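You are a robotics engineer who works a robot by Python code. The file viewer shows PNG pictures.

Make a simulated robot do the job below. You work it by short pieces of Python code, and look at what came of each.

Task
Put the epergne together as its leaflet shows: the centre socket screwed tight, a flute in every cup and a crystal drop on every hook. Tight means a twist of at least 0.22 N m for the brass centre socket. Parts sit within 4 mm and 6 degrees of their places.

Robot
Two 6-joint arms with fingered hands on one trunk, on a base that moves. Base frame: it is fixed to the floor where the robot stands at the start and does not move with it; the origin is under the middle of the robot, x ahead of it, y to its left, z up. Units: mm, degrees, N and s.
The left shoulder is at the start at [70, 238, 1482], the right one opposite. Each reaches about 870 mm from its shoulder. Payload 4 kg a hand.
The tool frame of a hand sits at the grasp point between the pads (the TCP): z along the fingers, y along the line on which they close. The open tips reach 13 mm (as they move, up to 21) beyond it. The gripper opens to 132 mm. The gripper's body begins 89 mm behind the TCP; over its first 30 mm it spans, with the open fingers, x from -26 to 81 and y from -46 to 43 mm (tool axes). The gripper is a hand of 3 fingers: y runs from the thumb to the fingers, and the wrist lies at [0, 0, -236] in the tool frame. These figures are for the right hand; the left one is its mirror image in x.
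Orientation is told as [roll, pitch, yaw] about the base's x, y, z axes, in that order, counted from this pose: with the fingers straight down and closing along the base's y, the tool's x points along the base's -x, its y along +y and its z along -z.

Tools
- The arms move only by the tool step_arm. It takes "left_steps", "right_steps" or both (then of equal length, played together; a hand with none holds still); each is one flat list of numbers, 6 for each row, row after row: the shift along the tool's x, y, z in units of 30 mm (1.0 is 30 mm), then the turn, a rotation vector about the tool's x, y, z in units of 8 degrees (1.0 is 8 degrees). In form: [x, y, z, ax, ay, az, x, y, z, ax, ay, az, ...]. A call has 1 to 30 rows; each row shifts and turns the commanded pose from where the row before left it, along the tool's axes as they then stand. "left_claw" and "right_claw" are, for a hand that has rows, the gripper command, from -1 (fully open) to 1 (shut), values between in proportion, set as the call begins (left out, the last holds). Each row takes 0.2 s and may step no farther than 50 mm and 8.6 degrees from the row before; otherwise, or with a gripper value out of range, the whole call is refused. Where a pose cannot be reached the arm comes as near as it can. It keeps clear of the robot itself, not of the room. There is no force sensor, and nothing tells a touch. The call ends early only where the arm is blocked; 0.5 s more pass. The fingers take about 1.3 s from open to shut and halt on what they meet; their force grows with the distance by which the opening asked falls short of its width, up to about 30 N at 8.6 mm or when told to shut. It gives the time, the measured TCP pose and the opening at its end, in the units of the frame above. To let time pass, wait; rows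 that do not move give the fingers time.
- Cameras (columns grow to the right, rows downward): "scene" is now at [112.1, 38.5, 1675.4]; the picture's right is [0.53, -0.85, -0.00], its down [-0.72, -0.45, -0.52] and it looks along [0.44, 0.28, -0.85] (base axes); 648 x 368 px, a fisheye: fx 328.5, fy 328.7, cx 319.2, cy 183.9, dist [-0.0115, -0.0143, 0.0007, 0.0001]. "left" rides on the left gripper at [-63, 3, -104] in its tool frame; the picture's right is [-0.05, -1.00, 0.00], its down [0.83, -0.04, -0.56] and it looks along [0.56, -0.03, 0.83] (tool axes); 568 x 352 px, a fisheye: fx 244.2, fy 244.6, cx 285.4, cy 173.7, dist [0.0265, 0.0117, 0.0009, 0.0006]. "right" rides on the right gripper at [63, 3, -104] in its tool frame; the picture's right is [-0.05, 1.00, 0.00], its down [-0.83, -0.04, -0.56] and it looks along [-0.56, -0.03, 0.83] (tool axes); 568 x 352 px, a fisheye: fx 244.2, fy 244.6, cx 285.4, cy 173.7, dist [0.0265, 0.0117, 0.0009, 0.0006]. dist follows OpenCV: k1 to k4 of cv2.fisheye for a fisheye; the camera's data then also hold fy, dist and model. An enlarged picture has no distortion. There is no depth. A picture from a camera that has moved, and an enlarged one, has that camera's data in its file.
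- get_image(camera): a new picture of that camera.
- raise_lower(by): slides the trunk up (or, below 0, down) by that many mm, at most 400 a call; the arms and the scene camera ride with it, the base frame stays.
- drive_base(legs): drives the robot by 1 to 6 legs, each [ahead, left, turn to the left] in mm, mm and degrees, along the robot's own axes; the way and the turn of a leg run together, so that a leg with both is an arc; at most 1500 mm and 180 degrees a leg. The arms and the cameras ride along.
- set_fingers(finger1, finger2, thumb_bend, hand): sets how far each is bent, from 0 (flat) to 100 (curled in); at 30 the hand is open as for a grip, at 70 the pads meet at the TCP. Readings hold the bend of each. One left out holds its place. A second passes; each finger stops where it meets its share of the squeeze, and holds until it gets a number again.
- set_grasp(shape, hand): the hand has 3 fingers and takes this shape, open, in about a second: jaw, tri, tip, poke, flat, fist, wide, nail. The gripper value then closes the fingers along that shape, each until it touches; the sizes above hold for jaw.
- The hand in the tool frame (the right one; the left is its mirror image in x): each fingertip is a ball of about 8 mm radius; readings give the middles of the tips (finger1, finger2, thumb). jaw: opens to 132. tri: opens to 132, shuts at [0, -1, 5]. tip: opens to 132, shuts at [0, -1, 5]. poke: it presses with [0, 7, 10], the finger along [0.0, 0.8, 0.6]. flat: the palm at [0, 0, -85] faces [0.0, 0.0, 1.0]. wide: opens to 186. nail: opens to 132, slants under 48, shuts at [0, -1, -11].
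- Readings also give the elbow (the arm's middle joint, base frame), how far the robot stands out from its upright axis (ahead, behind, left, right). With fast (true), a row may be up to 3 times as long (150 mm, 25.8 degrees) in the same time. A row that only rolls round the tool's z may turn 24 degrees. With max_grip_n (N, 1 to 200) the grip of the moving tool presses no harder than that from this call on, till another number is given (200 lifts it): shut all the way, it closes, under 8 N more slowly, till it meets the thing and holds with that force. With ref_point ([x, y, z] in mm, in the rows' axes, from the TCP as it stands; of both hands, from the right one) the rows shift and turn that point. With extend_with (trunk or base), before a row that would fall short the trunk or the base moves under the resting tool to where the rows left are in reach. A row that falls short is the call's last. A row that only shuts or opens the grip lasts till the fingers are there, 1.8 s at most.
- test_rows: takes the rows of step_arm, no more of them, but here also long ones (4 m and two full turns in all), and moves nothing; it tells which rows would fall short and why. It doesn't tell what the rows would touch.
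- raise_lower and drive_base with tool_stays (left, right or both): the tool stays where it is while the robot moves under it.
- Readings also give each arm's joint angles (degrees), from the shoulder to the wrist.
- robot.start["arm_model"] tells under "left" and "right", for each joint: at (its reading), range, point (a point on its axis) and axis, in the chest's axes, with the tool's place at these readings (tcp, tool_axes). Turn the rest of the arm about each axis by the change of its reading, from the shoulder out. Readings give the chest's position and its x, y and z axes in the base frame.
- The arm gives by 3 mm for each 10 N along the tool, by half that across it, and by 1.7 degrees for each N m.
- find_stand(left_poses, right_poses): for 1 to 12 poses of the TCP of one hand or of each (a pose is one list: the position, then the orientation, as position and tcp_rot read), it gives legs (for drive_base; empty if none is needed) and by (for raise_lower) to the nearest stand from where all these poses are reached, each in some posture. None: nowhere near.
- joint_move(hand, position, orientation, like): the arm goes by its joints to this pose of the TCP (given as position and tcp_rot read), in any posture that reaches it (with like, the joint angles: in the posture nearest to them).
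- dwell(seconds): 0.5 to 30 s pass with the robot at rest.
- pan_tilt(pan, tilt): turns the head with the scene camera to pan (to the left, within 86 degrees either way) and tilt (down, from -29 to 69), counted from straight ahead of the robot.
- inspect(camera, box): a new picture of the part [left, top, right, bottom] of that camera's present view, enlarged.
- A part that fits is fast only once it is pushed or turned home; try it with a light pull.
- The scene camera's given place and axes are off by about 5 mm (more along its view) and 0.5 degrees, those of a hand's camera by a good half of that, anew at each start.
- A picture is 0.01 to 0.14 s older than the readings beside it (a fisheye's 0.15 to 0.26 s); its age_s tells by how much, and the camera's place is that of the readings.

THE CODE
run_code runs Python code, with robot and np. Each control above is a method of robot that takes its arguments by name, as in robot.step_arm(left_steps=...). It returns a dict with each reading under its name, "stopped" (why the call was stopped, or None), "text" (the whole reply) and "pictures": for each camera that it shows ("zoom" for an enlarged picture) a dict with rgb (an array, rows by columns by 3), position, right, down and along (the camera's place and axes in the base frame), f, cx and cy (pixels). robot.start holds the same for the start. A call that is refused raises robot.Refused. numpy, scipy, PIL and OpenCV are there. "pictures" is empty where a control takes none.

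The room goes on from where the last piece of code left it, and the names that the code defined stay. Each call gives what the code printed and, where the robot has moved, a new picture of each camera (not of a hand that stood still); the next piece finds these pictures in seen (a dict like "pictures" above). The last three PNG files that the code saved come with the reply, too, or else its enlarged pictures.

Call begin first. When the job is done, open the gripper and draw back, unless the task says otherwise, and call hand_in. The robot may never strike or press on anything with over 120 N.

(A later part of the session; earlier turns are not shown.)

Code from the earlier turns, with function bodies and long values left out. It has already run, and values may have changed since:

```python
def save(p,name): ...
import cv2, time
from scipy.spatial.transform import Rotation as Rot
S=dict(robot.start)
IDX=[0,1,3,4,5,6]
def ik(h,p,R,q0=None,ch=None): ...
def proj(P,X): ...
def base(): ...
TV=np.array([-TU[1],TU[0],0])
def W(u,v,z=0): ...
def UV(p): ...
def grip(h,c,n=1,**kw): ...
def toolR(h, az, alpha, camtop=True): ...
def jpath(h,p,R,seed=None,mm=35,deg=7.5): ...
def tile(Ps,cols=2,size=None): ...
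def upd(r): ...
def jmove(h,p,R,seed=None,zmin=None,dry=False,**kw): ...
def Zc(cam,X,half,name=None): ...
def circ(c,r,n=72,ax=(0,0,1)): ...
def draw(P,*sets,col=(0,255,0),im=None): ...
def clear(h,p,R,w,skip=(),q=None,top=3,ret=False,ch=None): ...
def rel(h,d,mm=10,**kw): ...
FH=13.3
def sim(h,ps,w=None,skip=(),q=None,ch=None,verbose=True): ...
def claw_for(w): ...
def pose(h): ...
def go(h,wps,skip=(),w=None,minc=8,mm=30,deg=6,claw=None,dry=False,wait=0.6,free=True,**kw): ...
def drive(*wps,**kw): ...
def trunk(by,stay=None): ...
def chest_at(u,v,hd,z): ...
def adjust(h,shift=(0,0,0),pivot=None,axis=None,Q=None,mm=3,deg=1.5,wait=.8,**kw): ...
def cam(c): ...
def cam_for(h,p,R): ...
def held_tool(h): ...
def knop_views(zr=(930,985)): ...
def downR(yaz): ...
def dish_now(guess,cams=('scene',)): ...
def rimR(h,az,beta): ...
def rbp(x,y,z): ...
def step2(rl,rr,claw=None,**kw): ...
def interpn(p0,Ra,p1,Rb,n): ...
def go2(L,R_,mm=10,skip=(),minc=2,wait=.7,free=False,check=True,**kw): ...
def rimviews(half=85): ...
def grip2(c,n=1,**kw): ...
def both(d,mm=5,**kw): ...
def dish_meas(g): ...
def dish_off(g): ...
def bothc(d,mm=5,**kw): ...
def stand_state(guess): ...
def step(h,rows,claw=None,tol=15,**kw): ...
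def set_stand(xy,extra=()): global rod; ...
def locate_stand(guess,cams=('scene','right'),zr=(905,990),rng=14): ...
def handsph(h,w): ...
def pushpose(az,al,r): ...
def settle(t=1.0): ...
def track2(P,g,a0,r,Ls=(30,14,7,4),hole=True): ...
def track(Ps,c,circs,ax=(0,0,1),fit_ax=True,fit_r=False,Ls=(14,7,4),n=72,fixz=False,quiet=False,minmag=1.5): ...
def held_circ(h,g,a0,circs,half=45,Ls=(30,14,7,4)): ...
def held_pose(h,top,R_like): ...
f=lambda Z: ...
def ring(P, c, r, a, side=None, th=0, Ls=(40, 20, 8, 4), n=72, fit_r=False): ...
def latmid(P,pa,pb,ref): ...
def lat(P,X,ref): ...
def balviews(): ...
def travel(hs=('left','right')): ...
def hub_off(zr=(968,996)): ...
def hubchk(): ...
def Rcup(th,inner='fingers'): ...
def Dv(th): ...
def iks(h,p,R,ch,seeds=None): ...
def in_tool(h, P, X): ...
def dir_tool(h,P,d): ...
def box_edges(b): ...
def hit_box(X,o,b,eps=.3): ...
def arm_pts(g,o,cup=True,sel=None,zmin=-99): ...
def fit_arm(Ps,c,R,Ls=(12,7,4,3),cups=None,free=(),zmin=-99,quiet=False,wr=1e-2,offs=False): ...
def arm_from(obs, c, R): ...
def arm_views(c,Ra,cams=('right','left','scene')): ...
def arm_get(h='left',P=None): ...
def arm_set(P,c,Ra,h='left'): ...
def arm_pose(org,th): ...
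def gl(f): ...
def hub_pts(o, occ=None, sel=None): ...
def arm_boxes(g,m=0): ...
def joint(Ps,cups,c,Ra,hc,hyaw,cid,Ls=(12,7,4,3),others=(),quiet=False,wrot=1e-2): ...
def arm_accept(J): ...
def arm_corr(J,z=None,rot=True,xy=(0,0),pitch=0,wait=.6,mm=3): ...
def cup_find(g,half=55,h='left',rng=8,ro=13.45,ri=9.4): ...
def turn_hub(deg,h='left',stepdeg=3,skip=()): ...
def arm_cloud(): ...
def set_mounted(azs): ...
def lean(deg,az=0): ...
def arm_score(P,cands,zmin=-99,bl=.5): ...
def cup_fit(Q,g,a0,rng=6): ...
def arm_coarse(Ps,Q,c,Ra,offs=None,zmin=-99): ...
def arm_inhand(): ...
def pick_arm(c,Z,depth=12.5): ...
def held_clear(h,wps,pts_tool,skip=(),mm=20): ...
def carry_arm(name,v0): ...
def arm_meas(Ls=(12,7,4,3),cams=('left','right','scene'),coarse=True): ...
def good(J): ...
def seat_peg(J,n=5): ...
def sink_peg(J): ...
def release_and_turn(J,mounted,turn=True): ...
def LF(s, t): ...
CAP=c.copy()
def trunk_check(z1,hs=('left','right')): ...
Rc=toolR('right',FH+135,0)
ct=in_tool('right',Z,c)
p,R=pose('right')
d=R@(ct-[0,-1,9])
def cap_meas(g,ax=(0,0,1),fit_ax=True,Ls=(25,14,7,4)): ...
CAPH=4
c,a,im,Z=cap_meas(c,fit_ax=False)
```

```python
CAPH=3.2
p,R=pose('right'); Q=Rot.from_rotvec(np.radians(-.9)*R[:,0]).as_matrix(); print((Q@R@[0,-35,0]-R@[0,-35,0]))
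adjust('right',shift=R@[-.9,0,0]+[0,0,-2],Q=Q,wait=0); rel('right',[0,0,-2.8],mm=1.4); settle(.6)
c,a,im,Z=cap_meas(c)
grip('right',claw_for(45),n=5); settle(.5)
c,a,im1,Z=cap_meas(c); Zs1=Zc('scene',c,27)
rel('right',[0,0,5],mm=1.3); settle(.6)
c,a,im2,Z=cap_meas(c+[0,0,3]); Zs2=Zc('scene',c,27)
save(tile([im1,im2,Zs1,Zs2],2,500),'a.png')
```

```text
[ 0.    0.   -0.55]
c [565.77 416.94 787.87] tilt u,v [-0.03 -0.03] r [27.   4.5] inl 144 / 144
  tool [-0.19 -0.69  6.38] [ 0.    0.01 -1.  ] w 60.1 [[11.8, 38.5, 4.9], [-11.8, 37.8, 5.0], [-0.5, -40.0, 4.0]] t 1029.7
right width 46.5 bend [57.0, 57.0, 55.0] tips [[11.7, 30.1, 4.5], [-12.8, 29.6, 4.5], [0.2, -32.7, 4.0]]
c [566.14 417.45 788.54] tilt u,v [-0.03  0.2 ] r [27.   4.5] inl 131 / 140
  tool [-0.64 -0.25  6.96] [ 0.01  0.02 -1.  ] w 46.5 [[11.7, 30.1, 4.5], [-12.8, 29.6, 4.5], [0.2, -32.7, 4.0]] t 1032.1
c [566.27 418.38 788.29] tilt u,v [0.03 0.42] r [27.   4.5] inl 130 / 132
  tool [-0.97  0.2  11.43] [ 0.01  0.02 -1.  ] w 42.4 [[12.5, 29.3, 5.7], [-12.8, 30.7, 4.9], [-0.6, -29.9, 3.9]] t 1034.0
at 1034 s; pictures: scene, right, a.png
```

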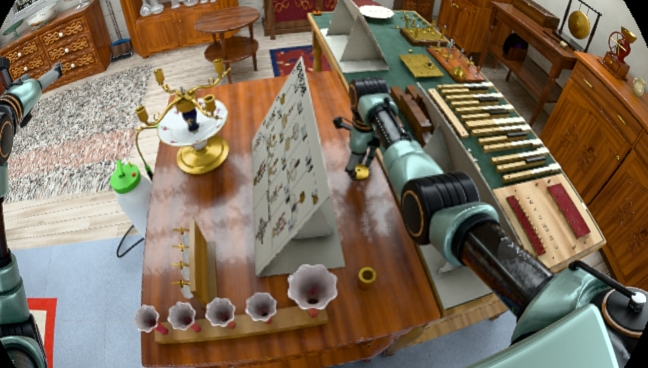

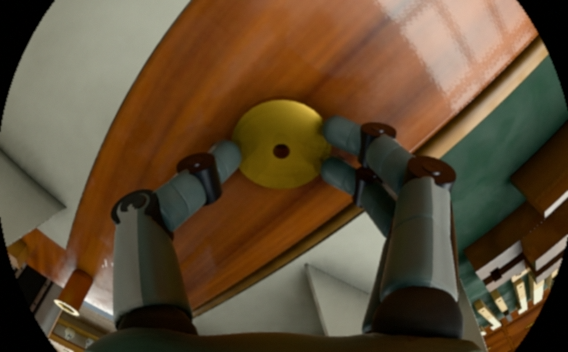

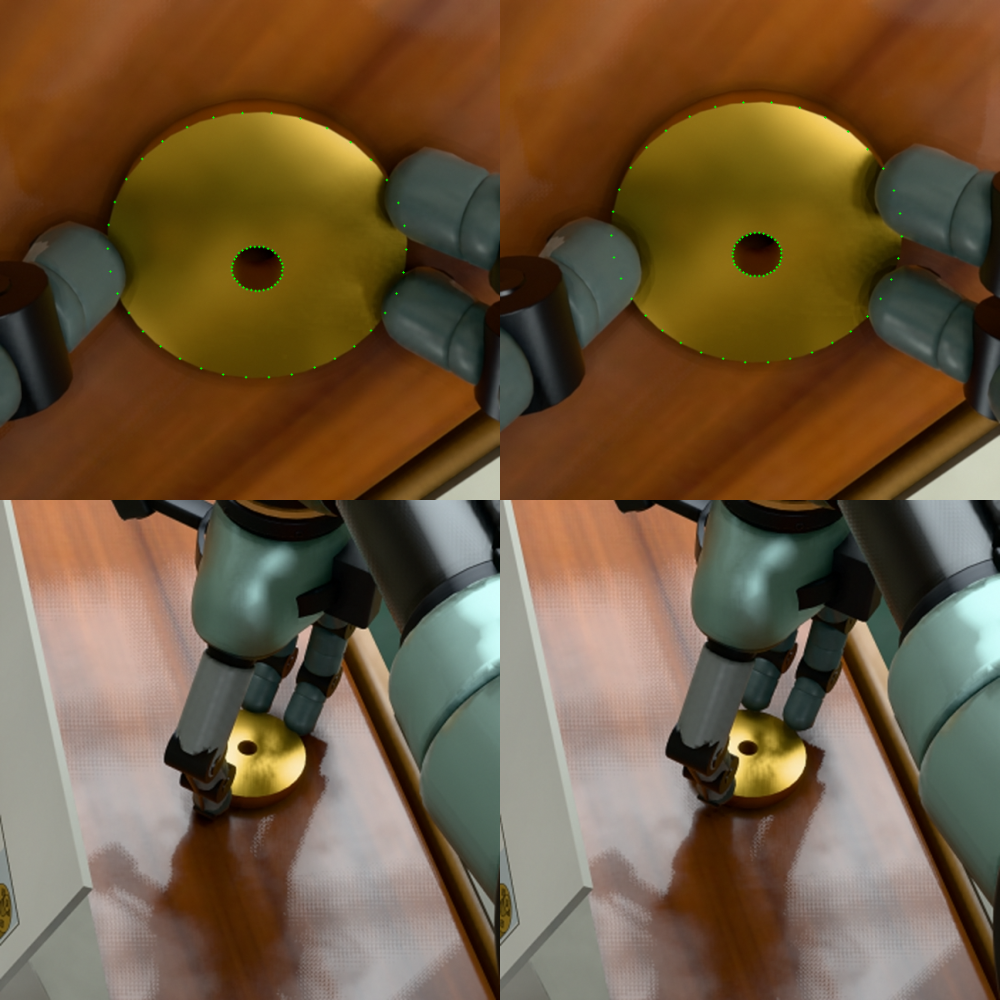

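```python
grip('right',claw_for(58),n=3); rel('right',[0,0,-5],mm=2.5); settle(.6)
c,a,im,Z=cap_meas(c); Zs1=Zc('scene',c,27)
cs,_,ims=track([Zs1],c,[(27,0)],fit_ax=False,fixz=True,Ls=(10,6,4))
im=cv2.resize(Zs1['rgb'],None,fx=3,fy=3,interpolation=cv2.INTER_CUBIC)
for hh,col in((0,(0,255,0)),(6,(255,0,0)),(8,(0,255,255))):
    for u_,v_ in proj(Zs1,circ(cs-[0,0,hh],27,36,np.array([0,0,1.]))): cv2.circle(im,(int(u_*3+1),int(v_*3+1)),1,col,-1)
save(im[650:1350,550:1350],'a.png')
```

```text
right width 58.0 bend [53.0, 53.0, 52.0] tips [[11.7, 36.9, 5.2], [-11.9, 37.0, 5.1], [0.3, -38.5, 3.9]]
c [566.61 418.43 788.5 ] tilt u,v [-0.07 -0.01] r [27.   4.5] inl 144 / 144
  tool [-0.94 -0.23  6.89] [ 0.    0.01 -1.  ] w 57.2 [[11.7, 36.9, 5.2], [-11.9, 37.0, 5.1], [0.3, -38.5, 3.9]] t 1036.7
c [566.25 417.32 788.5 ] tilt u,v [0. 0.] r [27.] inl 47 / 50
at 1037 s; pictures: scene, right, a.png
```

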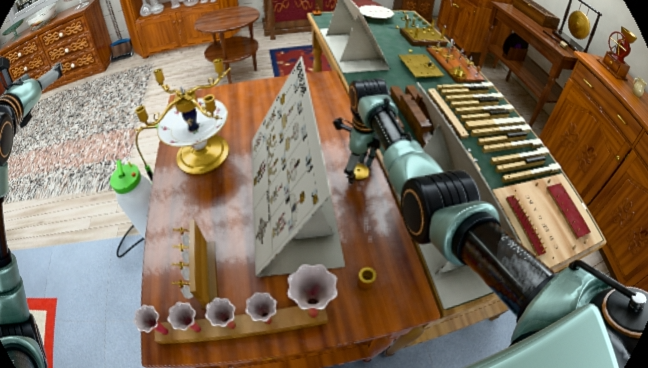

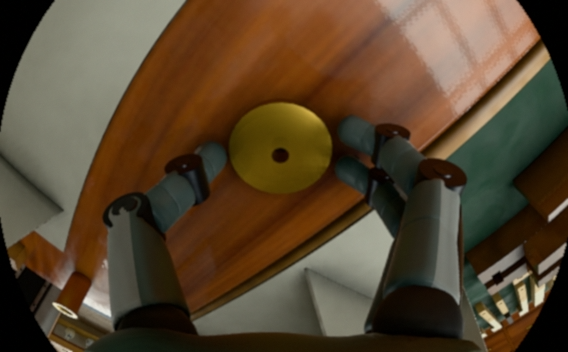

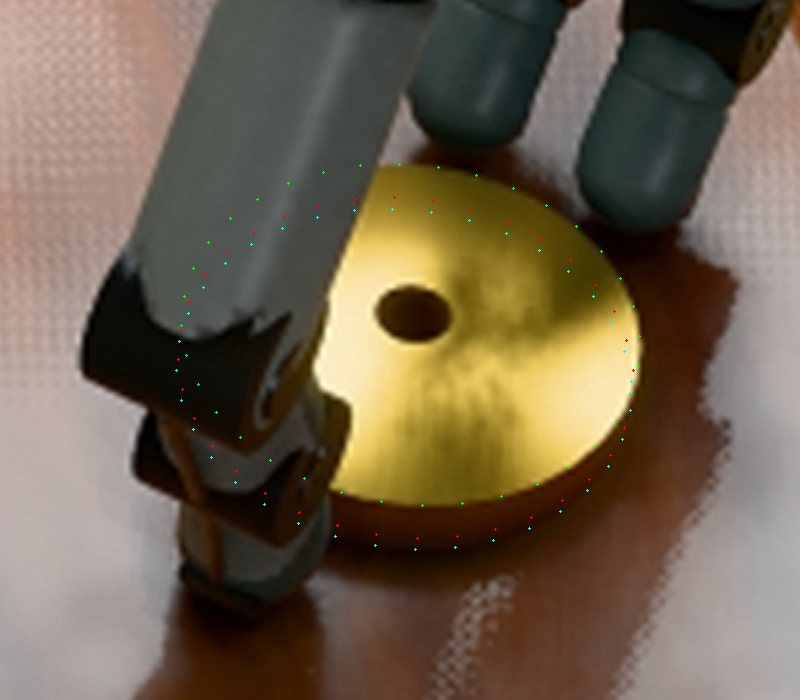

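```python
p,R=pose('right'); rel('right',R@[-.8,0,0]+[0,0,-3.6],mm=1.2); settle(.6)
c,a,im,Z=cap_meas(c)
grip('right',claw_for(46),n=5); settle(.5)
c,a,im1,Z=cap_meas(c); Zs1=Zc('scene',c,27)
rel('right',[0,0,7],mm=1.8); settle(.6)
c,a,im2,Z=cap_meas(c+[0,0,3]); Zs2=Zc('scene',c,27)
save(tile([im1,im2,Zs1,Zs2],2,500),'a.png')
```

```text
c [566.98 417.95 787.59] tilt u,v [-0.1  -0.05] r [27.   4.5] inl 144 / 144
  tool [-0.82 -0.08  6.55] [ 0.01  0.01 -1.  ] w 57.4 [[11.7, 36.9, 5.2], [-11.9, 37.0, 5.1], [0.3, -38.5, 3.9]] t 1038.4
right width 47.7 bend [58.0, 57.0, 54.0] tips [[12.5, 29.0, 5.3], [-12.6, 29.2, 5.1], [-0.1, -33.7, 3.3]]
c [566.52 416.93 787.25] tilt u,v [-0.06  0.17] r [27.   4.5] inl 132 / 138
  tool [-1.04 -1.    6.7 ] [ 0.01  0.02 -1.  ] w 48.1 [[12.5, 29.0, 5.3], [-11.2, 30.7, 4.6], [-0.1, -33.7, 3.3]] t 1040.4
c [566.28 416.55 786.42] tilt u,v [-0.16  0.22] r [27.   4.5] inl 130 / 137
  tool [-1.16 -0.96  8.93] [ 0.01  0.02 -1.  ] w 45.5 [[11.3, 29.4, 6.1], [-12.3, 28.8, 4.7], [-0.5, -34.0, 4.4]] t 1042.3
at 1042 s; pictures: scene, right, a.png
```

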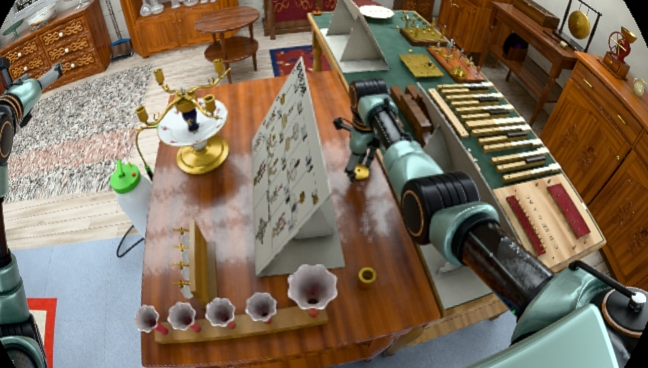

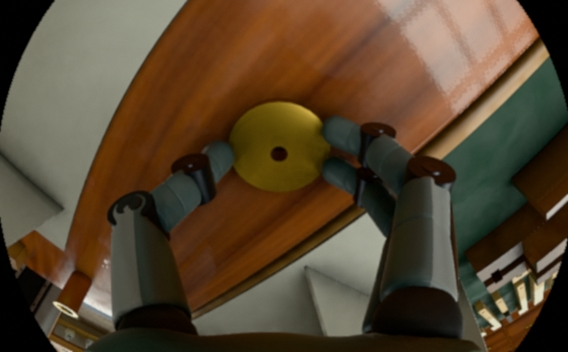

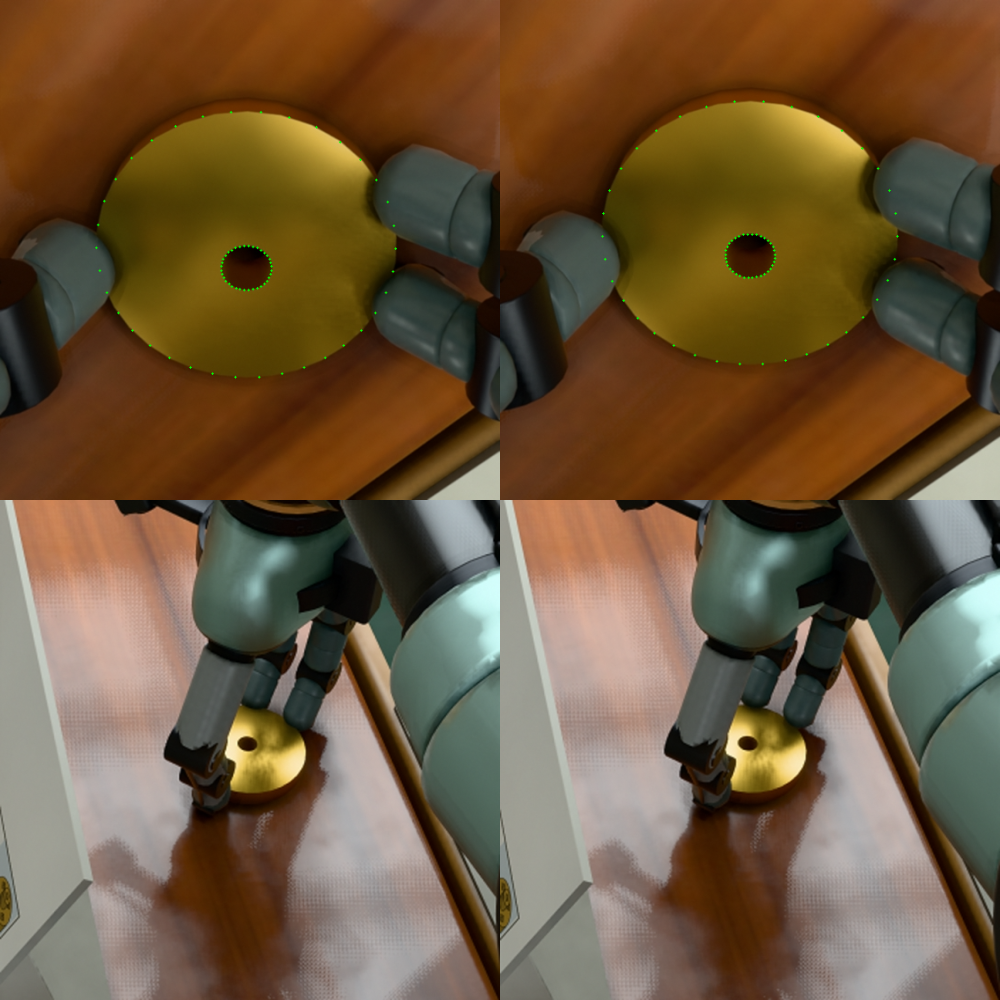

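```python
rel('right',[0,0,4],mm=2); settle(.6)
c,a,im2,Z=cap_meas(c); 
rel('right',[0,0,20],mm=10)
upd(robot.set_grasp(shape='nail',hand='right'))
ims=[im2]
p,R=pose('right')
for w in (66,54,44,30):
    grip('right',claw_for(w),n=3); settle(.5); ims.append(Zc('scene',p,27)['rgb'])
save(tile(ims,3,480),'a.png')
```

```text
c [566.16 418.75 787.83] tilt u,v [0.   0.24] r [27.   4.5] inl 128 / 129
  tool [-0.91 -0.14 11.8 ] [ 0.01  0.02 -1.  ] w 43.4 [[12.9, 30.5, 5.2], [-12.1, 30.0, 5.0], [-0.7, -30.8, 3.7]] t 1043.8
right width 66.2 bend [51.0, 51.0, 45.0] tips [[12.0, 41.4, 1.3], [-11.4, 40.3, 1.8], [0.4, -41.9, 0.4]]
right width 53.9 bend [56.0, 56.0, 42.0] tips [[11.9, 35.0, -6.2], [-12.2, 34.7, -7.2], [0.0, -35.8, -7.5]]
right width 42.2 bend [60.0, 60.0, 42.0] tips [[12.0, 30.1, -11.3], [-11.8, 29.1, -10.2], [-0.7, -31.3, -11.5]]
right width 27.8 bend [66.0, 66.0, 49.0] tips [[12.1, 22.8, -10.6], [-12.0, 23.1, -11.0], [-0.3, -24.3, -11.5]]
at 1054 s; pictures: scene, right, a.png
```

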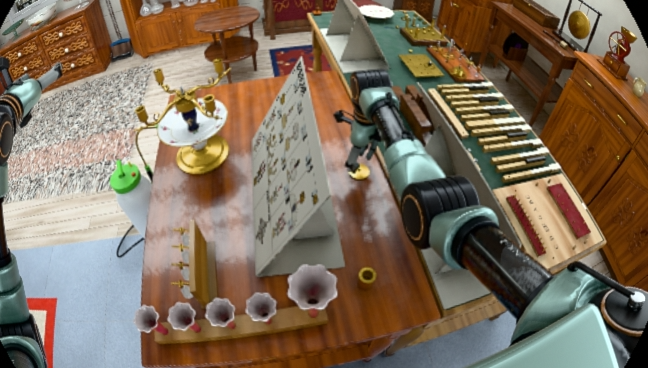

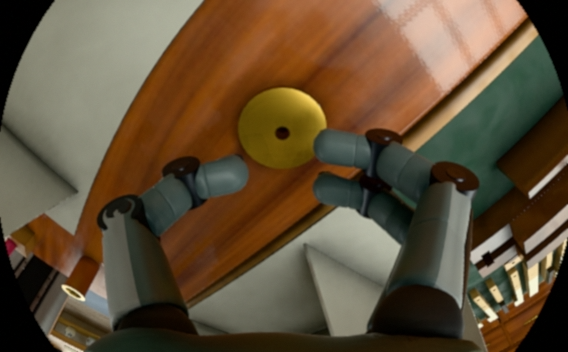

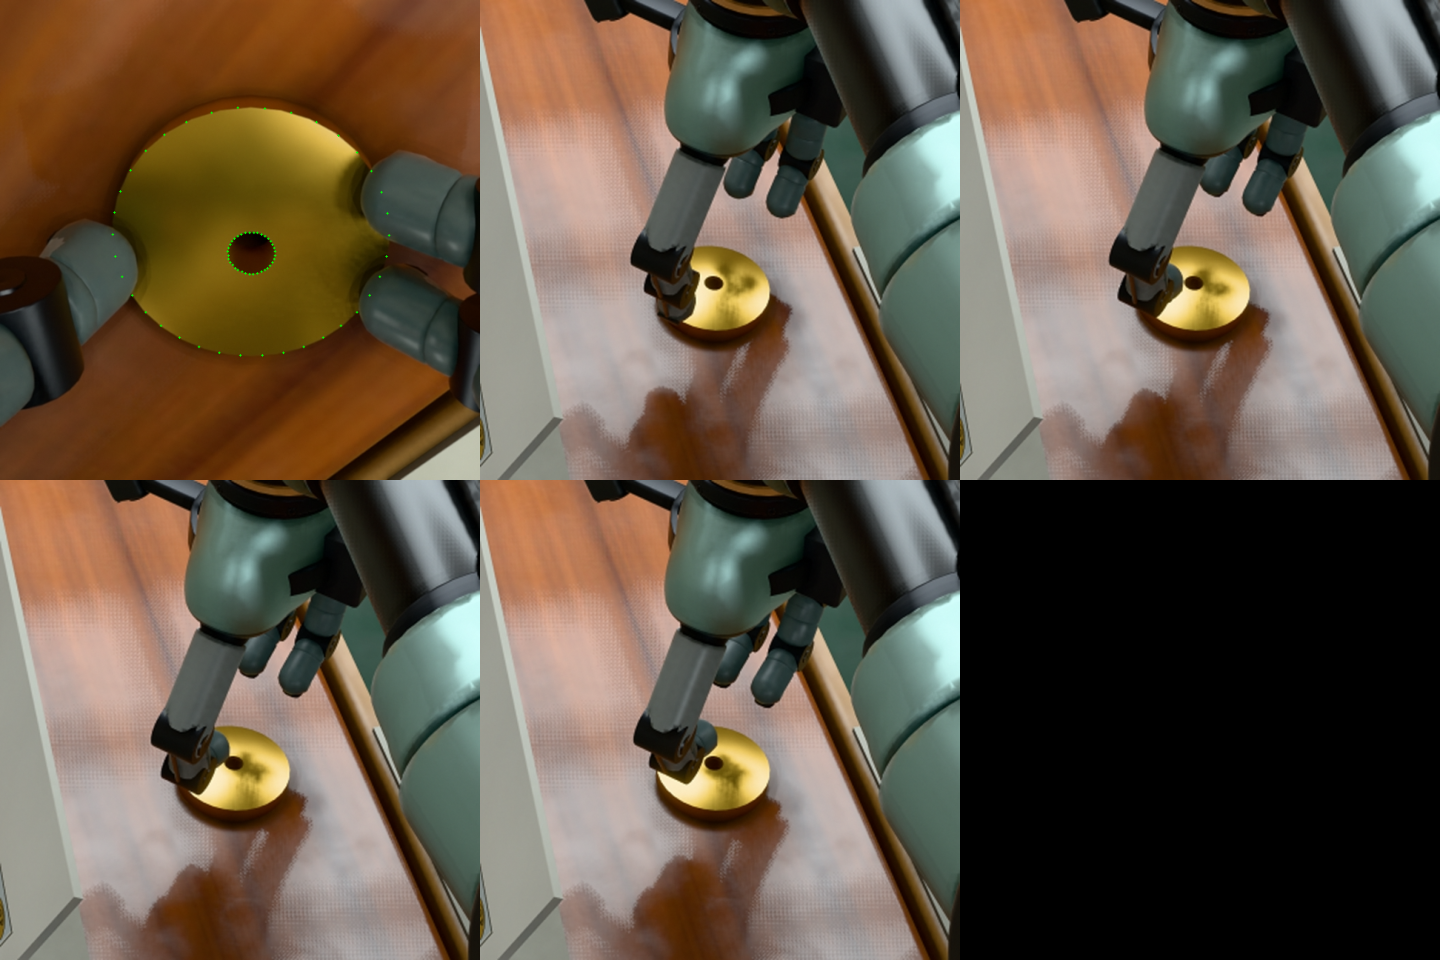

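```python
sc=cam('scene')['position']; print(UV(sc))
best=[]
for pos in [W(60,330,1260),W(100,300,1280),W(120,250,1300),W(160,300,1300)]:
    d=sc-pos; d/=np.linalg.norm(d)
    for sg in (1,-1):
        X=sg*d
        for a in range(0,360,20):
            e1=np.cross(X,[0,0,1]); e1/=np.linalg.norm(e1); e2=np.cross(X,e1); Zt=np.cos(np.radians(a))*e1+np.sin(np.radians(a))*e2
            R=np.column_stack([X,np.cross(Zt,X),Zt]); q,e=ik('left',pos,R)
            if e<1 and q[1]>0:
                cl=clear('left',pos,R,70,q=q,ret=True)[0]; best.append((np.abs(q-np.array(S['left_joint angles'])).max().round(),UV(pos),sg,a,q[IDX].round(0),cl,R,pos))
best.sort(key=lambda b:b[0])
for b in best[:8]: print(b[:6])
```

```text
[ 345.46 -119.4  1427.95]
(np.float64(81.0), array([  60.,  330., 1260.]), 1, 160, array([ 52.,  43.,  91., 101., -90., 165.]), (190.8, 'flute0', 'elbow'))
(np.float64(83.0), array([ 120.,  250., 1300.]), -1, 320, array([  5.,  50., 129.,  18.,  14.,  70.]), (177.9, 'flute0', 'forearm'))
(np.float64(84.0), array([ 160.,  300., 1300.]), 1, 180, array([ 42.,  38., 108., 105., -67., 168.]), (141.6, 'flute0', 'elbow'))
(np.float64(89.0), array([ 120.,  250., 1300.]), -1, 300, array([  7.,  17., 126.,  -9.,  20.,  77.]), (64.2, 'flute0', 'forearm'))
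(np.float64(91.0), array([ 100.,  300., 1280.]), -1, 320, array([ 12.,  40., 117., -19.,  23., 103.]), (142.3, 'flute0', 'forearm'))
(np.float64(94.0), array([ 160.,  300., 1300.]), 1, 200, array([ 28.,  38., 115., 115., -42., 155.]), (129.5, 'flute0', 'elbow'))
(np.float64(96.0), array([ 100.,  300., 1280.]), -1, 300, array([ 12.,  18., 113.,  -9.,  28.,  79.]), (49.1, 'flute0', 'forearm'))
(np.float64(97.0), array([  60.,  330., 1260.]), -1, 320, array([ 14.,  41., 108., -13.,  28.,  98.]), (147.0, 'flute0', 'forearm'))
at 1054 s; pictures: none, as the robot has not moved
```

```python
LH0=pose('left'); b=best[0]
rows,ps,q1=jpath('left',b[7],b[6],seed=np.r_[b[4][:2],0,b[4][2:]]); e,cl,dq,q=sim('left',ps); assert cl>40
jmove('left',b[7],b[6],seed=np.r_[b[4][:2],0,b[4][2:]])
upd(robot.pan_tilt(pan=25,tilt=25)); grip('left',claw_for(52),n=3); settle(.6)
p,R=pose('left'); ims=[]; NZ=[]
def tipview():
    Z=Zc('scene',p+R@[0,0,-12],40); T=np.array(S['left_fingertips']); NZ.append((Z,T)); return draw(Z,T@R.T+p)
ims.append(tipview())
upd(robot.set_grasp(shape='nail',hand='left'))
for w in (58,52,44):
    grip('left',claw_for(w),n=3); settle(.5); ims.append(tipview())
save(tile(ims,2,648),'a.png')
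```

```text
sim left: n=16 ikerr 0.0 dq 5 qend [ 52.  43.  91. 101. -90. 165.] j1min 43.0 [(157.8, 'flute0', 'elbow'), (168.3, 'mnt2', 'ftip'), (213.1, 'flute1', 'elbow')]
left p [ 400.3  219.7 1260.2] rpy [-70.1  17.6 135.5] w 63.2 q [ 51.5  43.9   0.   91.  102.1 -89.6 165.4] t 1057.6
left width 51.4 bend [54.0, 54.0, 54.0] tips [[-11.8, 34.8, 4.9], [12.4, 34.0, 4.9], [0.5, -35.6, 4.6]]
left width 58.1 bend [55.0, 55.0, 42.0] tips [[-12.6, 36.3, -3.9], [12.6, 35.6, -4.1], [0.0, -37.1, -5.1]]
left width 51.1 bend [57.0, 57.0, 42.0] tips [[-12.0, 34.0, -8.1], [12.0, 33.8, -8.6], [-0.1, -34.8, -8.9]]
left width 47.2 bend [61.0, 61.0, 42.0] tips [[-11.8, 30.2, -10.3], [12.3, 30.0, -10.0], [0.5, -31.3, -11.6]]
at 1068 s; pictures: scene, left, a.png
```

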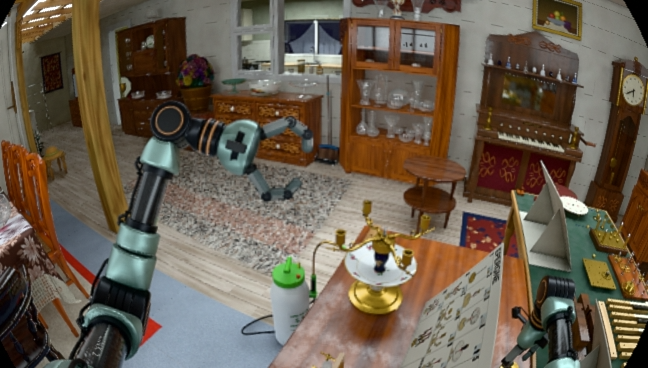

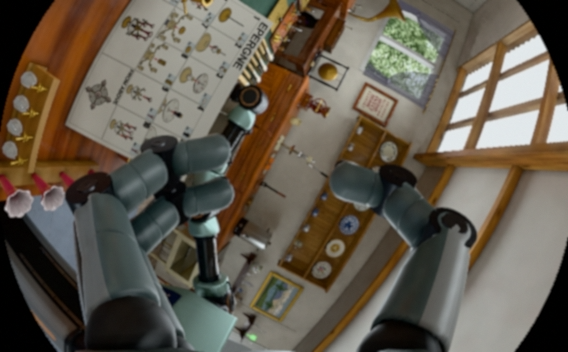

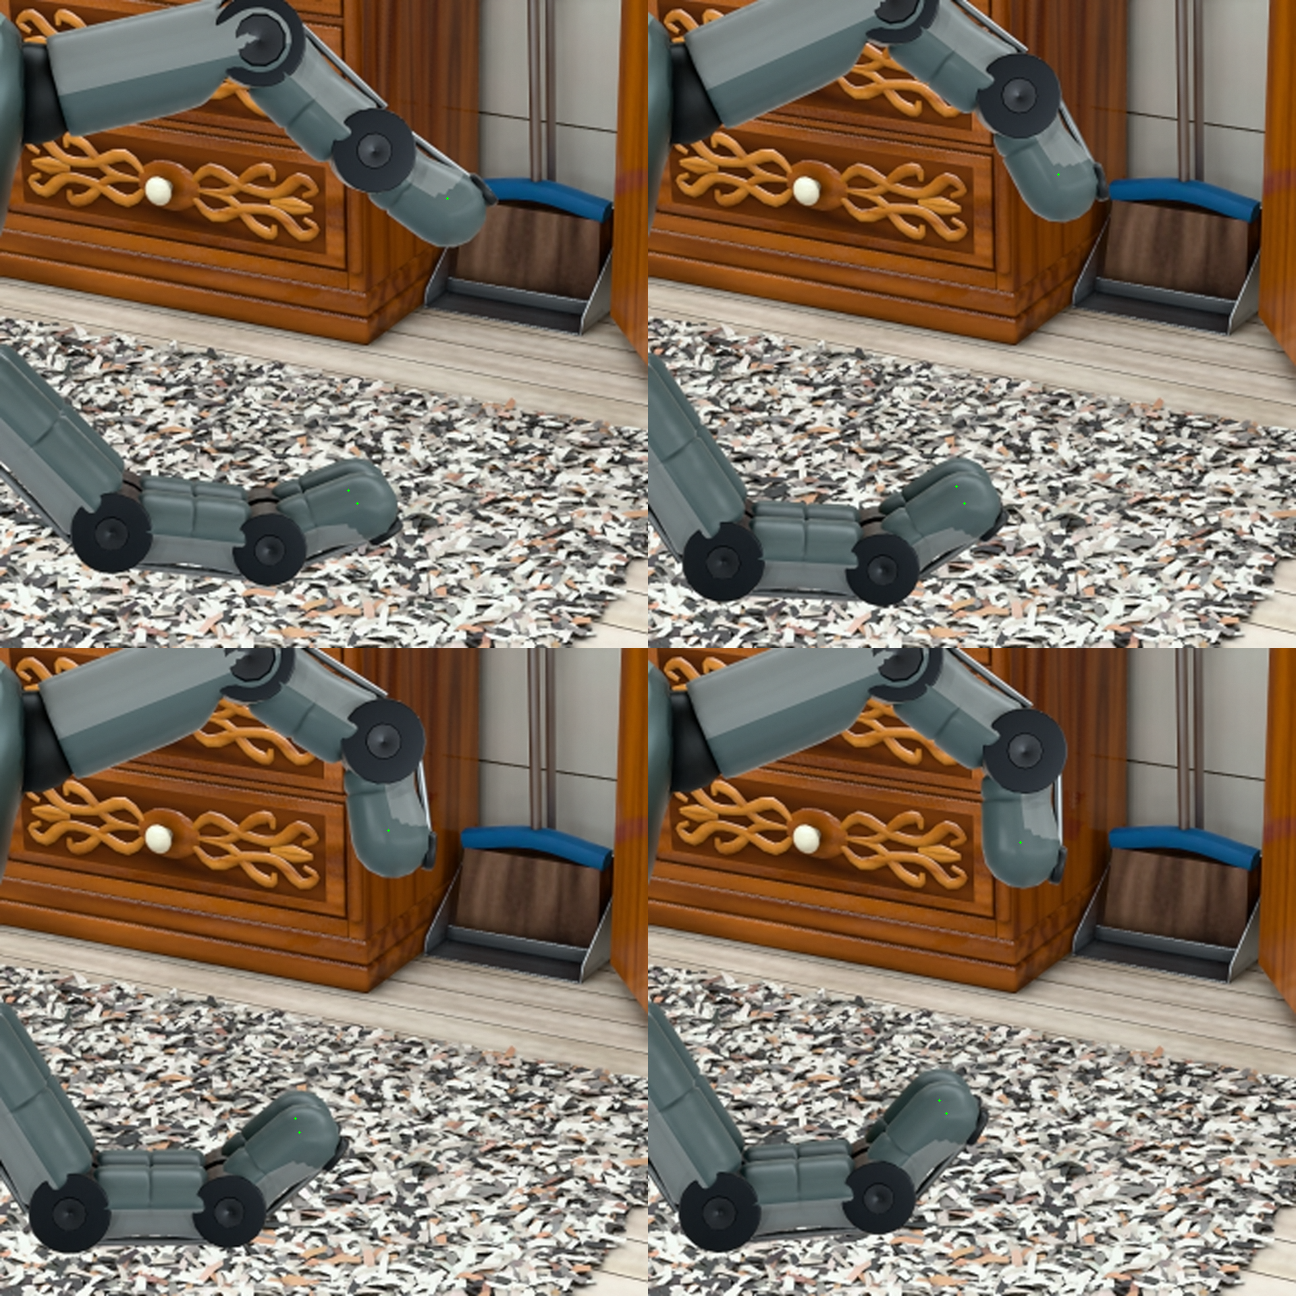

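```python
ims=[]
def tipview():
    Z=Zc('scene',p+R@[0,0,-25],55); T=np.array(S['left_fingertips']); return draw(Z,T@R.T+p)
for sh,cs_ in (('flat',(None,0.,0.5)),('tip',(claw_for(52),)),('tri',(claw_for(52),)),('poke',(None,))):
    upd(robot.set_grasp(shape=sh,hand='left')); print(sh,S['left_width'],S['left_fingertips'],S['left_bend'])
    for c_ in cs_:
        if c_ is not None: grip('left',c_,n=3)
        settle(.5); ims.append(tipview())
save(tile(ims,3,480),'a.png')
```

```text
flat 0.0 [[-12.0, 23.3, 15.8], [11.8, 23.0, 16.1], [0.0, 22.8, 1.5]] [56.0, 57.0, 17.0]
left width 0.0 bend [55.0, 56.0, 16.0] tips [[-11.9, 24.8, 16.2], [12.3, 25.6, 17.0], [-0.1, 22.7, 0.7]]
left width 0.0 bend [55.0, 56.0, 16.0] tips [[-11.9, 24.8, 16.2], [12.3, 25.6, 17.0], [-0.1, 22.7, 0.7]]
tip 131.6 [[-13.3, 70.8, 6.9], [11.5, 70.3, 6.6], [-0.2, -68.9, 7.3]] [32.0, 32.0, 31.0]
left width 51.4 bend [54.0, 55.0, 54.0] tips [[-12.6, 34.3, 4.7], [11.4, 32.5, 5.1], [-0.1, -35.2, 4.0]]
tri 131.0 [[-11.9, 73.5, 5.7], [11.9, 73.0, 6.3], [0.2, -72.4, 5.2]] [31.0, 31.0, 32.0]
left width 50.6 bend [55.0, 55.0, 54.0] tips [[-12.5, 33.0, 4.5], [11.7, 33.6, 5.1], [0.3, -34.9, 4.2]]
poke 0.1 [[-12.1, 14.7, -17.7], [12.4, 14.4, -17.5], [0.0, 26.4, -12.9]] [73.0, 73.0, 100.0]
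at 1092 s; pictures: scene, left, a.png
```

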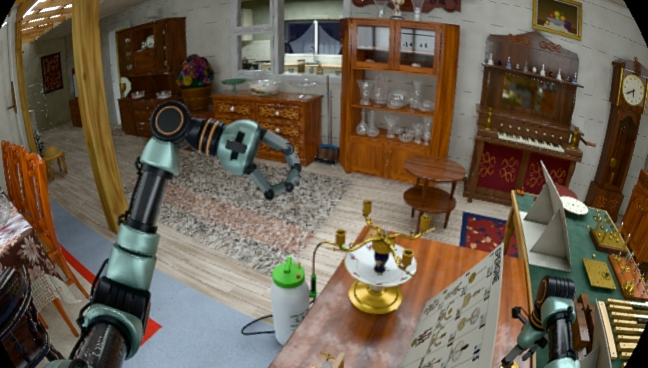

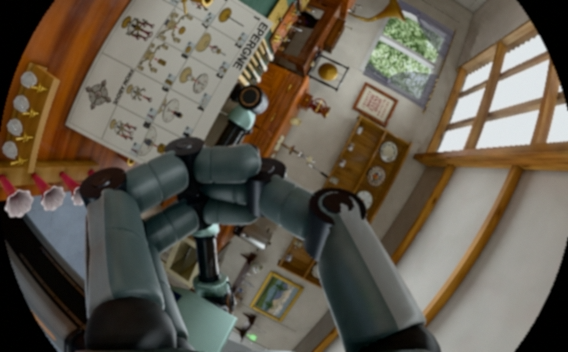

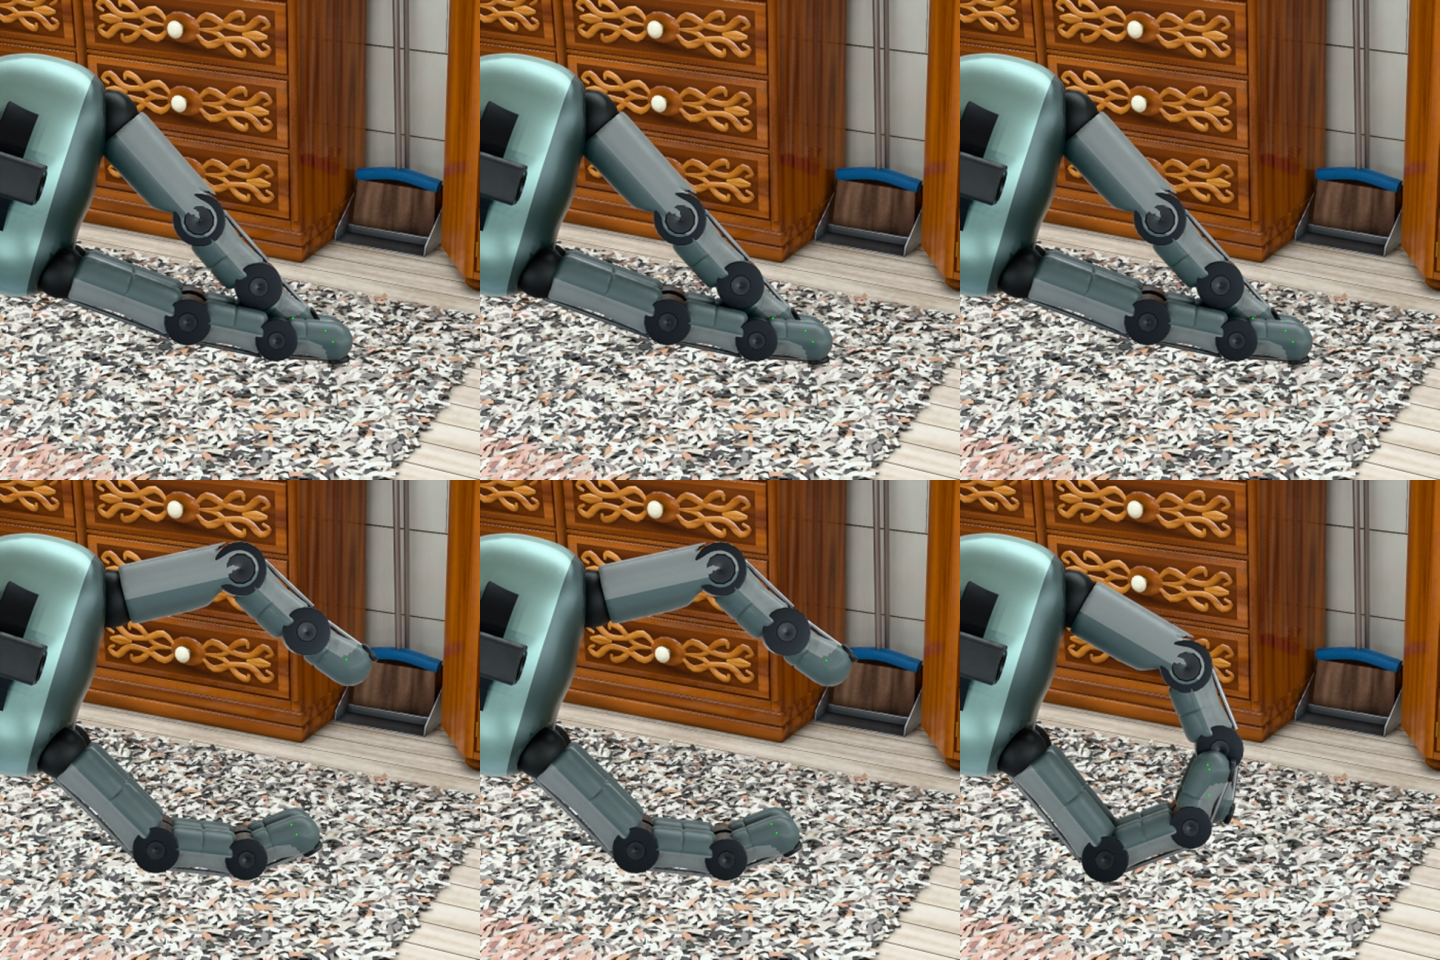

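```python
upd(robot.set_grasp(shape='jaw',hand='left')); grip('left',claw_for(64),n=2)
rows,ps,q1=jpath('left',*LH0,seed=[33,42,0,117,20,-69,115]); e,cl,dq,q=sim('left',ps); assert cl>40
jmove('left',*LH0,seed=[33,42,0,117,20,-69,115])
rel('right',[0,0,15]); 
p,R=pose('right'); Rd=toolR('right',FH+180,0)
go('right',[(np.array([*c[:2],835]),Rd)],skip=['cap'],w=60)
upd(robot.set_grasp(shape='jaw',hand='right')); grip('right',claw_for(62),n=3)
upd(robot.pan_tilt(pan=-20,tilt=55)); settle(.6)
c,a,im,Z=cap_meas(c); save(im,'a.png')
go('right',[(W(566,418,796),Rd),(W(566,150,796),Rd)],skip=['cap','table'],dry=True)
```

```text
left width 64.0 bend [51.0, 51.0, 51.0] tips [[-12.2, 39.9, 5.3], [11.5, 39.6, 6.1], [-0.2, -41.9, 4.7]]
sim left: n=16 ikerr 0.0 dq 6 qend [ 32.  42. 117.  20. -69. 116.] j1min 42.0 [(157.5, 'flute0', 'elbow'), (167.5, 'mnt2', 'ftip'), (212.9, 'flute1', 'elbow')]
left p [ 250.4  259.5 1228.7] rpy [  0.2 -80.2 113.2] w 64.1 q [ 32.3  42.8   0.  117.8  20.4 -68.6 116.1] t 1098.7
sim right: n=8 ikerr 0.0 dq 6 qend [ 56.  -1.  40.  -0. -96.   1.] j1min -1.0 [(41.0, 'table', 'ftip'), (48.1, 'leaflet2', 'elbow'), (48.5, 'green', 'ftip')]
right at [565.19 418.3  833.9 ] err [-0.8 -0.7 -1.1] 0.4 w 27.9
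right width 62.0 bend [51.0, 52.0, 51.0] tips [[12.5, 38.6, 4.9], [-12.1, 37.7, 5.5], [0.1, -40.8, 4.1]]
c [566.55 417.87 787.79] tilt u,v [ 0.07 -0.02] r [27.   4.5] inl 144 / 144
  tool [-1.21 -1.05 46.7 ] [ 0. -0. -1.] w 61.9 [[12.5, 38.6, 4.9], [-12.1, 37.7, 5.5], [0.1, -40.8, 4.1]] t 1107.2
sim right: n=11 ikerr 14.2 dq 19 qend [  -0.   -3.  118.   -3. -115.   -2.] j1min -3.0 [(41.7, 'socket', 'tbase'), (48.3, 'leaflet2', 'elbow'), (48.8, 'green', 'ftip')]
at 1107 s; pictures: scene, right, left, a.png
```

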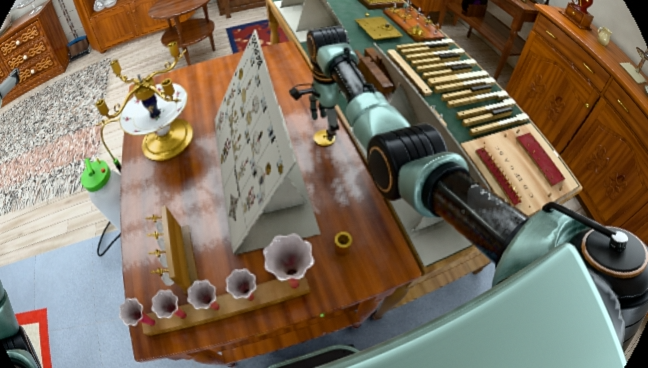

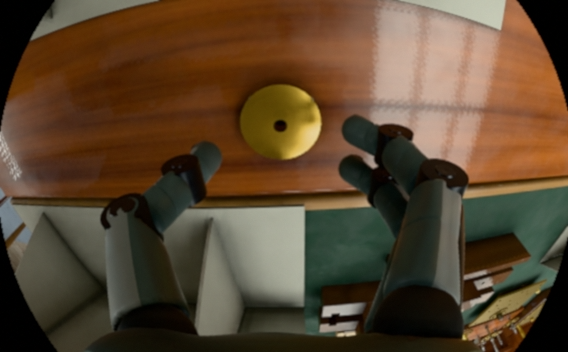

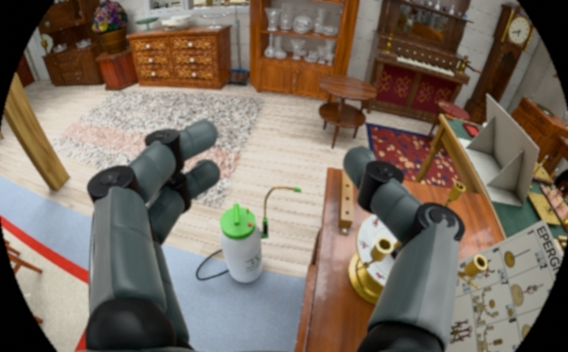

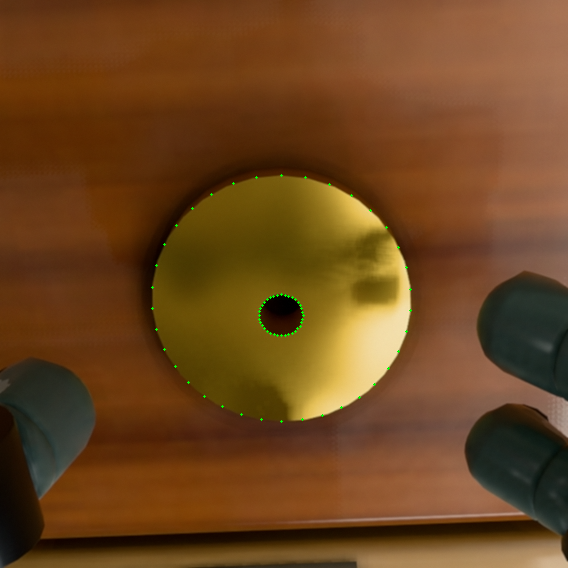

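```python
grip('right',claw_for(57),n=2)
ct=in_tool('right',Z,c); p,R=pose('right'); d=R@(ct-[0,-.5,7.8]); rel('right',[d[0],d[1],0]); rel('right',[0,0,d[2]],mm=7); settle(.6)
c,a,im0,Z=cap_meas(c)
rel('right',-40*TV,mm=5); settle(.6); c,a,im1,Z=cap_meas(c-37*TV)
assert abs(in_tool('right',Z,c)[1])<6
p,R=pose('right'); go('right',[(p-170*TV,None,12)],skip=['cap','table'],free=False)
c,a,im2,Z=cap_meas(c-170*TV); save(tile([im0,im1,im2],3,450),'a.png')
```

```text
right width 57.1 bend [53.0, 53.0, 52.0] tips [[11.6, 35.7, 4.9], [-11.7, 36.2, 4.8], [0.0, -36.8, 4.4]]
c [566.4  418.05 788.18] tilt u,v [-0.15 -0.37] r [27.   4.5] inl 143 / 144
  tool [-0.3  -0.75  7.15] [ 0.01 -0.   -1.  ] w 56.8 [[12.0, 37.4, 5.0], [-11.7, 36.2, 4.8], [0.0, -36.8, 4.4]] t 1110.8
c [565.79 383.24 787.8 ] tilt u,v [-0.18 -0.11] r [27.   4.5] inl 139 / 142
  tool [0.55 5.07 7.38] [ 0.01  0.   -1.  ] w 57.4 [[12.0, 37.4, 5.0], [-12.6, 37.5, 5.3], [0.0, -36.8, 4.4]] t 1113.6
sim right: n=15 ikerr 7.5 dq 4 qend [  11.   -1.  106.   -1. -115.   -0.] j1min -1.0 [(47.5, 'socket', 'tbase'), (47.8, 'green', 'ftip'), (54.4, 'leaflet2', 'elbow')]
Traceback (most recent call last):
  File "code204", line 7, in <module>
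    p,R=pose('right'); go('right',[(p-170*TV,None,12)],skip=['cap','table'],free=False)
                       ~~^^^^^^^^^^^^^^^^^^^^^^^^^^^^^^^^^^^^^^^^^^^^^^^^^^^^^^^^^^^^^^
  File "code57", line 26, in go
    if e>3 or c<minc or dq>35: raise RuntimeError('path refused by my check')
                               ^^^^^^^^^^^^^^^^^^^^^^^^^^^^^^^^^^^^^^^^^^^^^^
RuntimeError: path refused by my check
at 1114 s; pictures: scene, right, 2219_zoom.png, 2223_zoom.png
```

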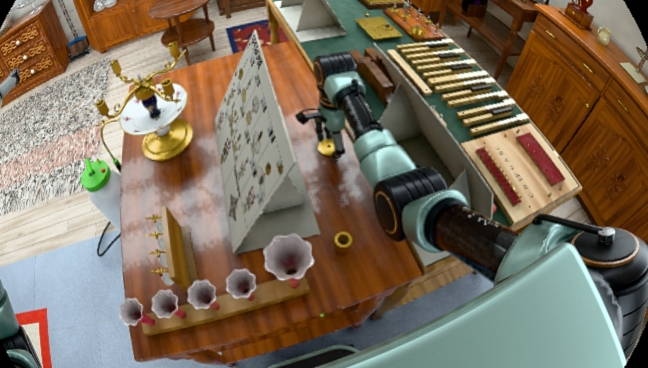

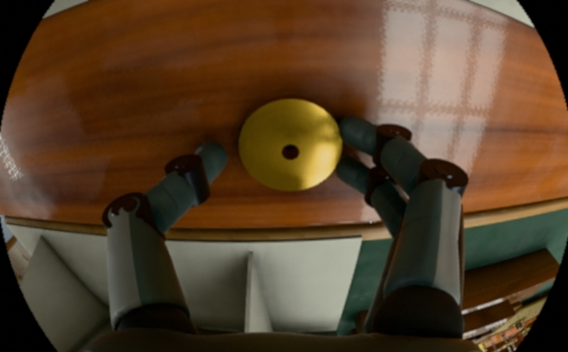

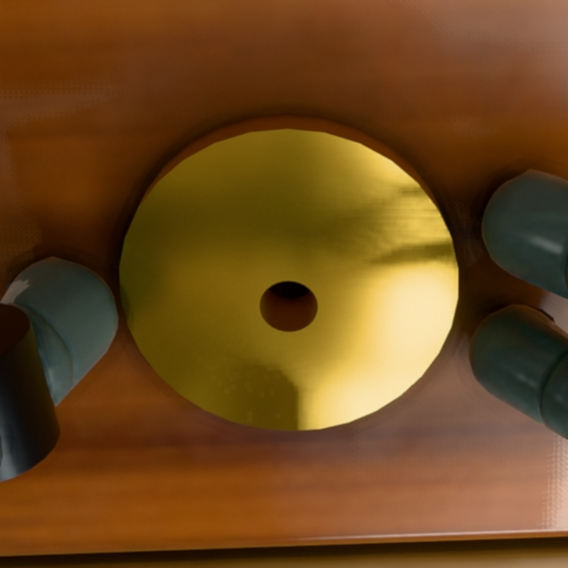

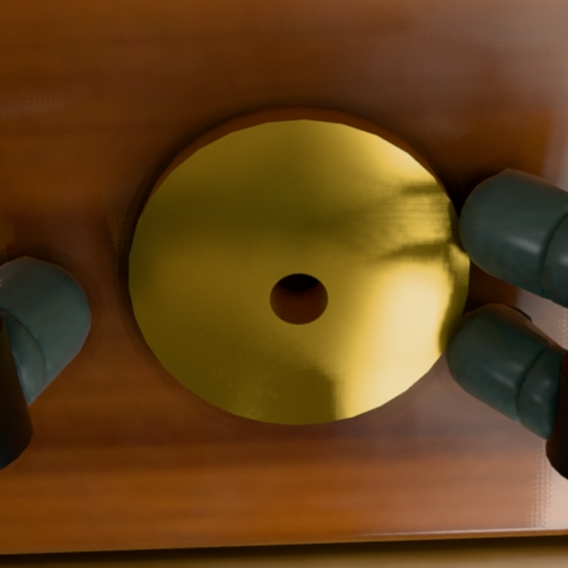

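```python
def drag(dv):
    global c,Z,im
    p,R=pose('right'); go('right',[(p-dv*TV,None,12)],skip=['cap','table'],free=False)
    c,a,im,Z=cap_meas(c-dv*TV); ct=in_tool('right',Z,c); assert abs(ct[1])<7 and abs(ct[0])<4 and 5<ct[2]<10
def restand(u,v):
    global c,Z,im
    rel('right',1.5*TV); rel('right',[0,0,16],mm=8); drive([*W(u,v)[:2],103.3],tool_stays='right')
    c,a,im,Z=cap_meas(c); ct=in_tool('right',Z,c); p,R=pose('right'); d=R@(ct-[0,1,7.6]); rel('right',[d[0],d[1],0]); rel('right',[0,0,d[2]],mm=5); settle(.5); c,a,im,Z=cap_meas(c)
    rel('right',-4*TV,mm=2)
drag(130); restand(325,-380); drag(140)
save(im,'a.png'); print(S['right_joint angles'])
```

```text
sim right: n=11 ikerr 0.0 dq 5 qend [  18.   -1.   96.   -1. -115.    0.] j1min -1.0 [(47.8, 'green', 'ftip'), (54.5, 'leaflet2', 'elbow'), (64.2, 'leaflet', 'cam')]
right at [567.38 247.62 795.1 ] err [ 0.5 -0.3 -0.6] 0.1 w 57.5
c [567.29 254.46 787.29] tilt u,v [-0.15 -0.  ] r [27.   4.5] inl 138 / 142
  tool [0.66 4.91 7.58] [-0.  0. -1.] w 57.5 [[12.0, 37.4, 5.0], [-12.6, 37.5, 5.3], [0.0, -36.8, 4.4]] t 1116.9
base [ 327.74 -377.11] 89.7 t 1122.5
c [566.97 253.78 788.83] tilt u,v [-0.1  -0.12] r [27.   4.5] inl 144 / 144
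  tool [ 0.9   1.84 11.98] [-0.  0. -1.] w 57.5 [[12.0, 37.4, 5.0], [-11.7, 36.3, 4.4], [0.0, -36.8, 4.4]] t 1122.5
c [566.75 255.06 789.64] tilt u,v [-0.01 -0.04] r [27.   4.5] inl 144 / 144
  tool [-0.17  0.8   8.01] [-0.  0. -1.] w 57.5 [[12.0, 37.4, 5.0], [-11.7, 36.3, 4.4], [0.0, -36.8, 4.4]] t 1124.0
sim right: n=12 ikerr 1.5 dq 4 qend [  16.   -0.   99.   -0. -115.    0.] j1min -0.0 [(39.2, 'socket', 'fmid'), (49.4, 'green', 'ftip'), (58.9, 'leaflet2', 'wrist')]
right at [566.03 107.16 794.3 ] err [ 1.  -1.3 -2.1] 0.1 w 57.1
c [567.95 112.26 787.14] tilt u,v [-0.14 -0.06] r [27.   4.5] inl 138 / 144
  tool [-1.61  4.    7.04] [-0.  0. -1.] w 57.1 [[12.2, 35.3, 4.9], [-12.4, 36.4, 5.4], [0.0, -36.8, 4.4]] t 1128.2
[15.9, 0.3, 0.0, 99.7, 0.3, -115.3, 0.1]
at 1128 s; pictures: scene, right, left, a.png
```

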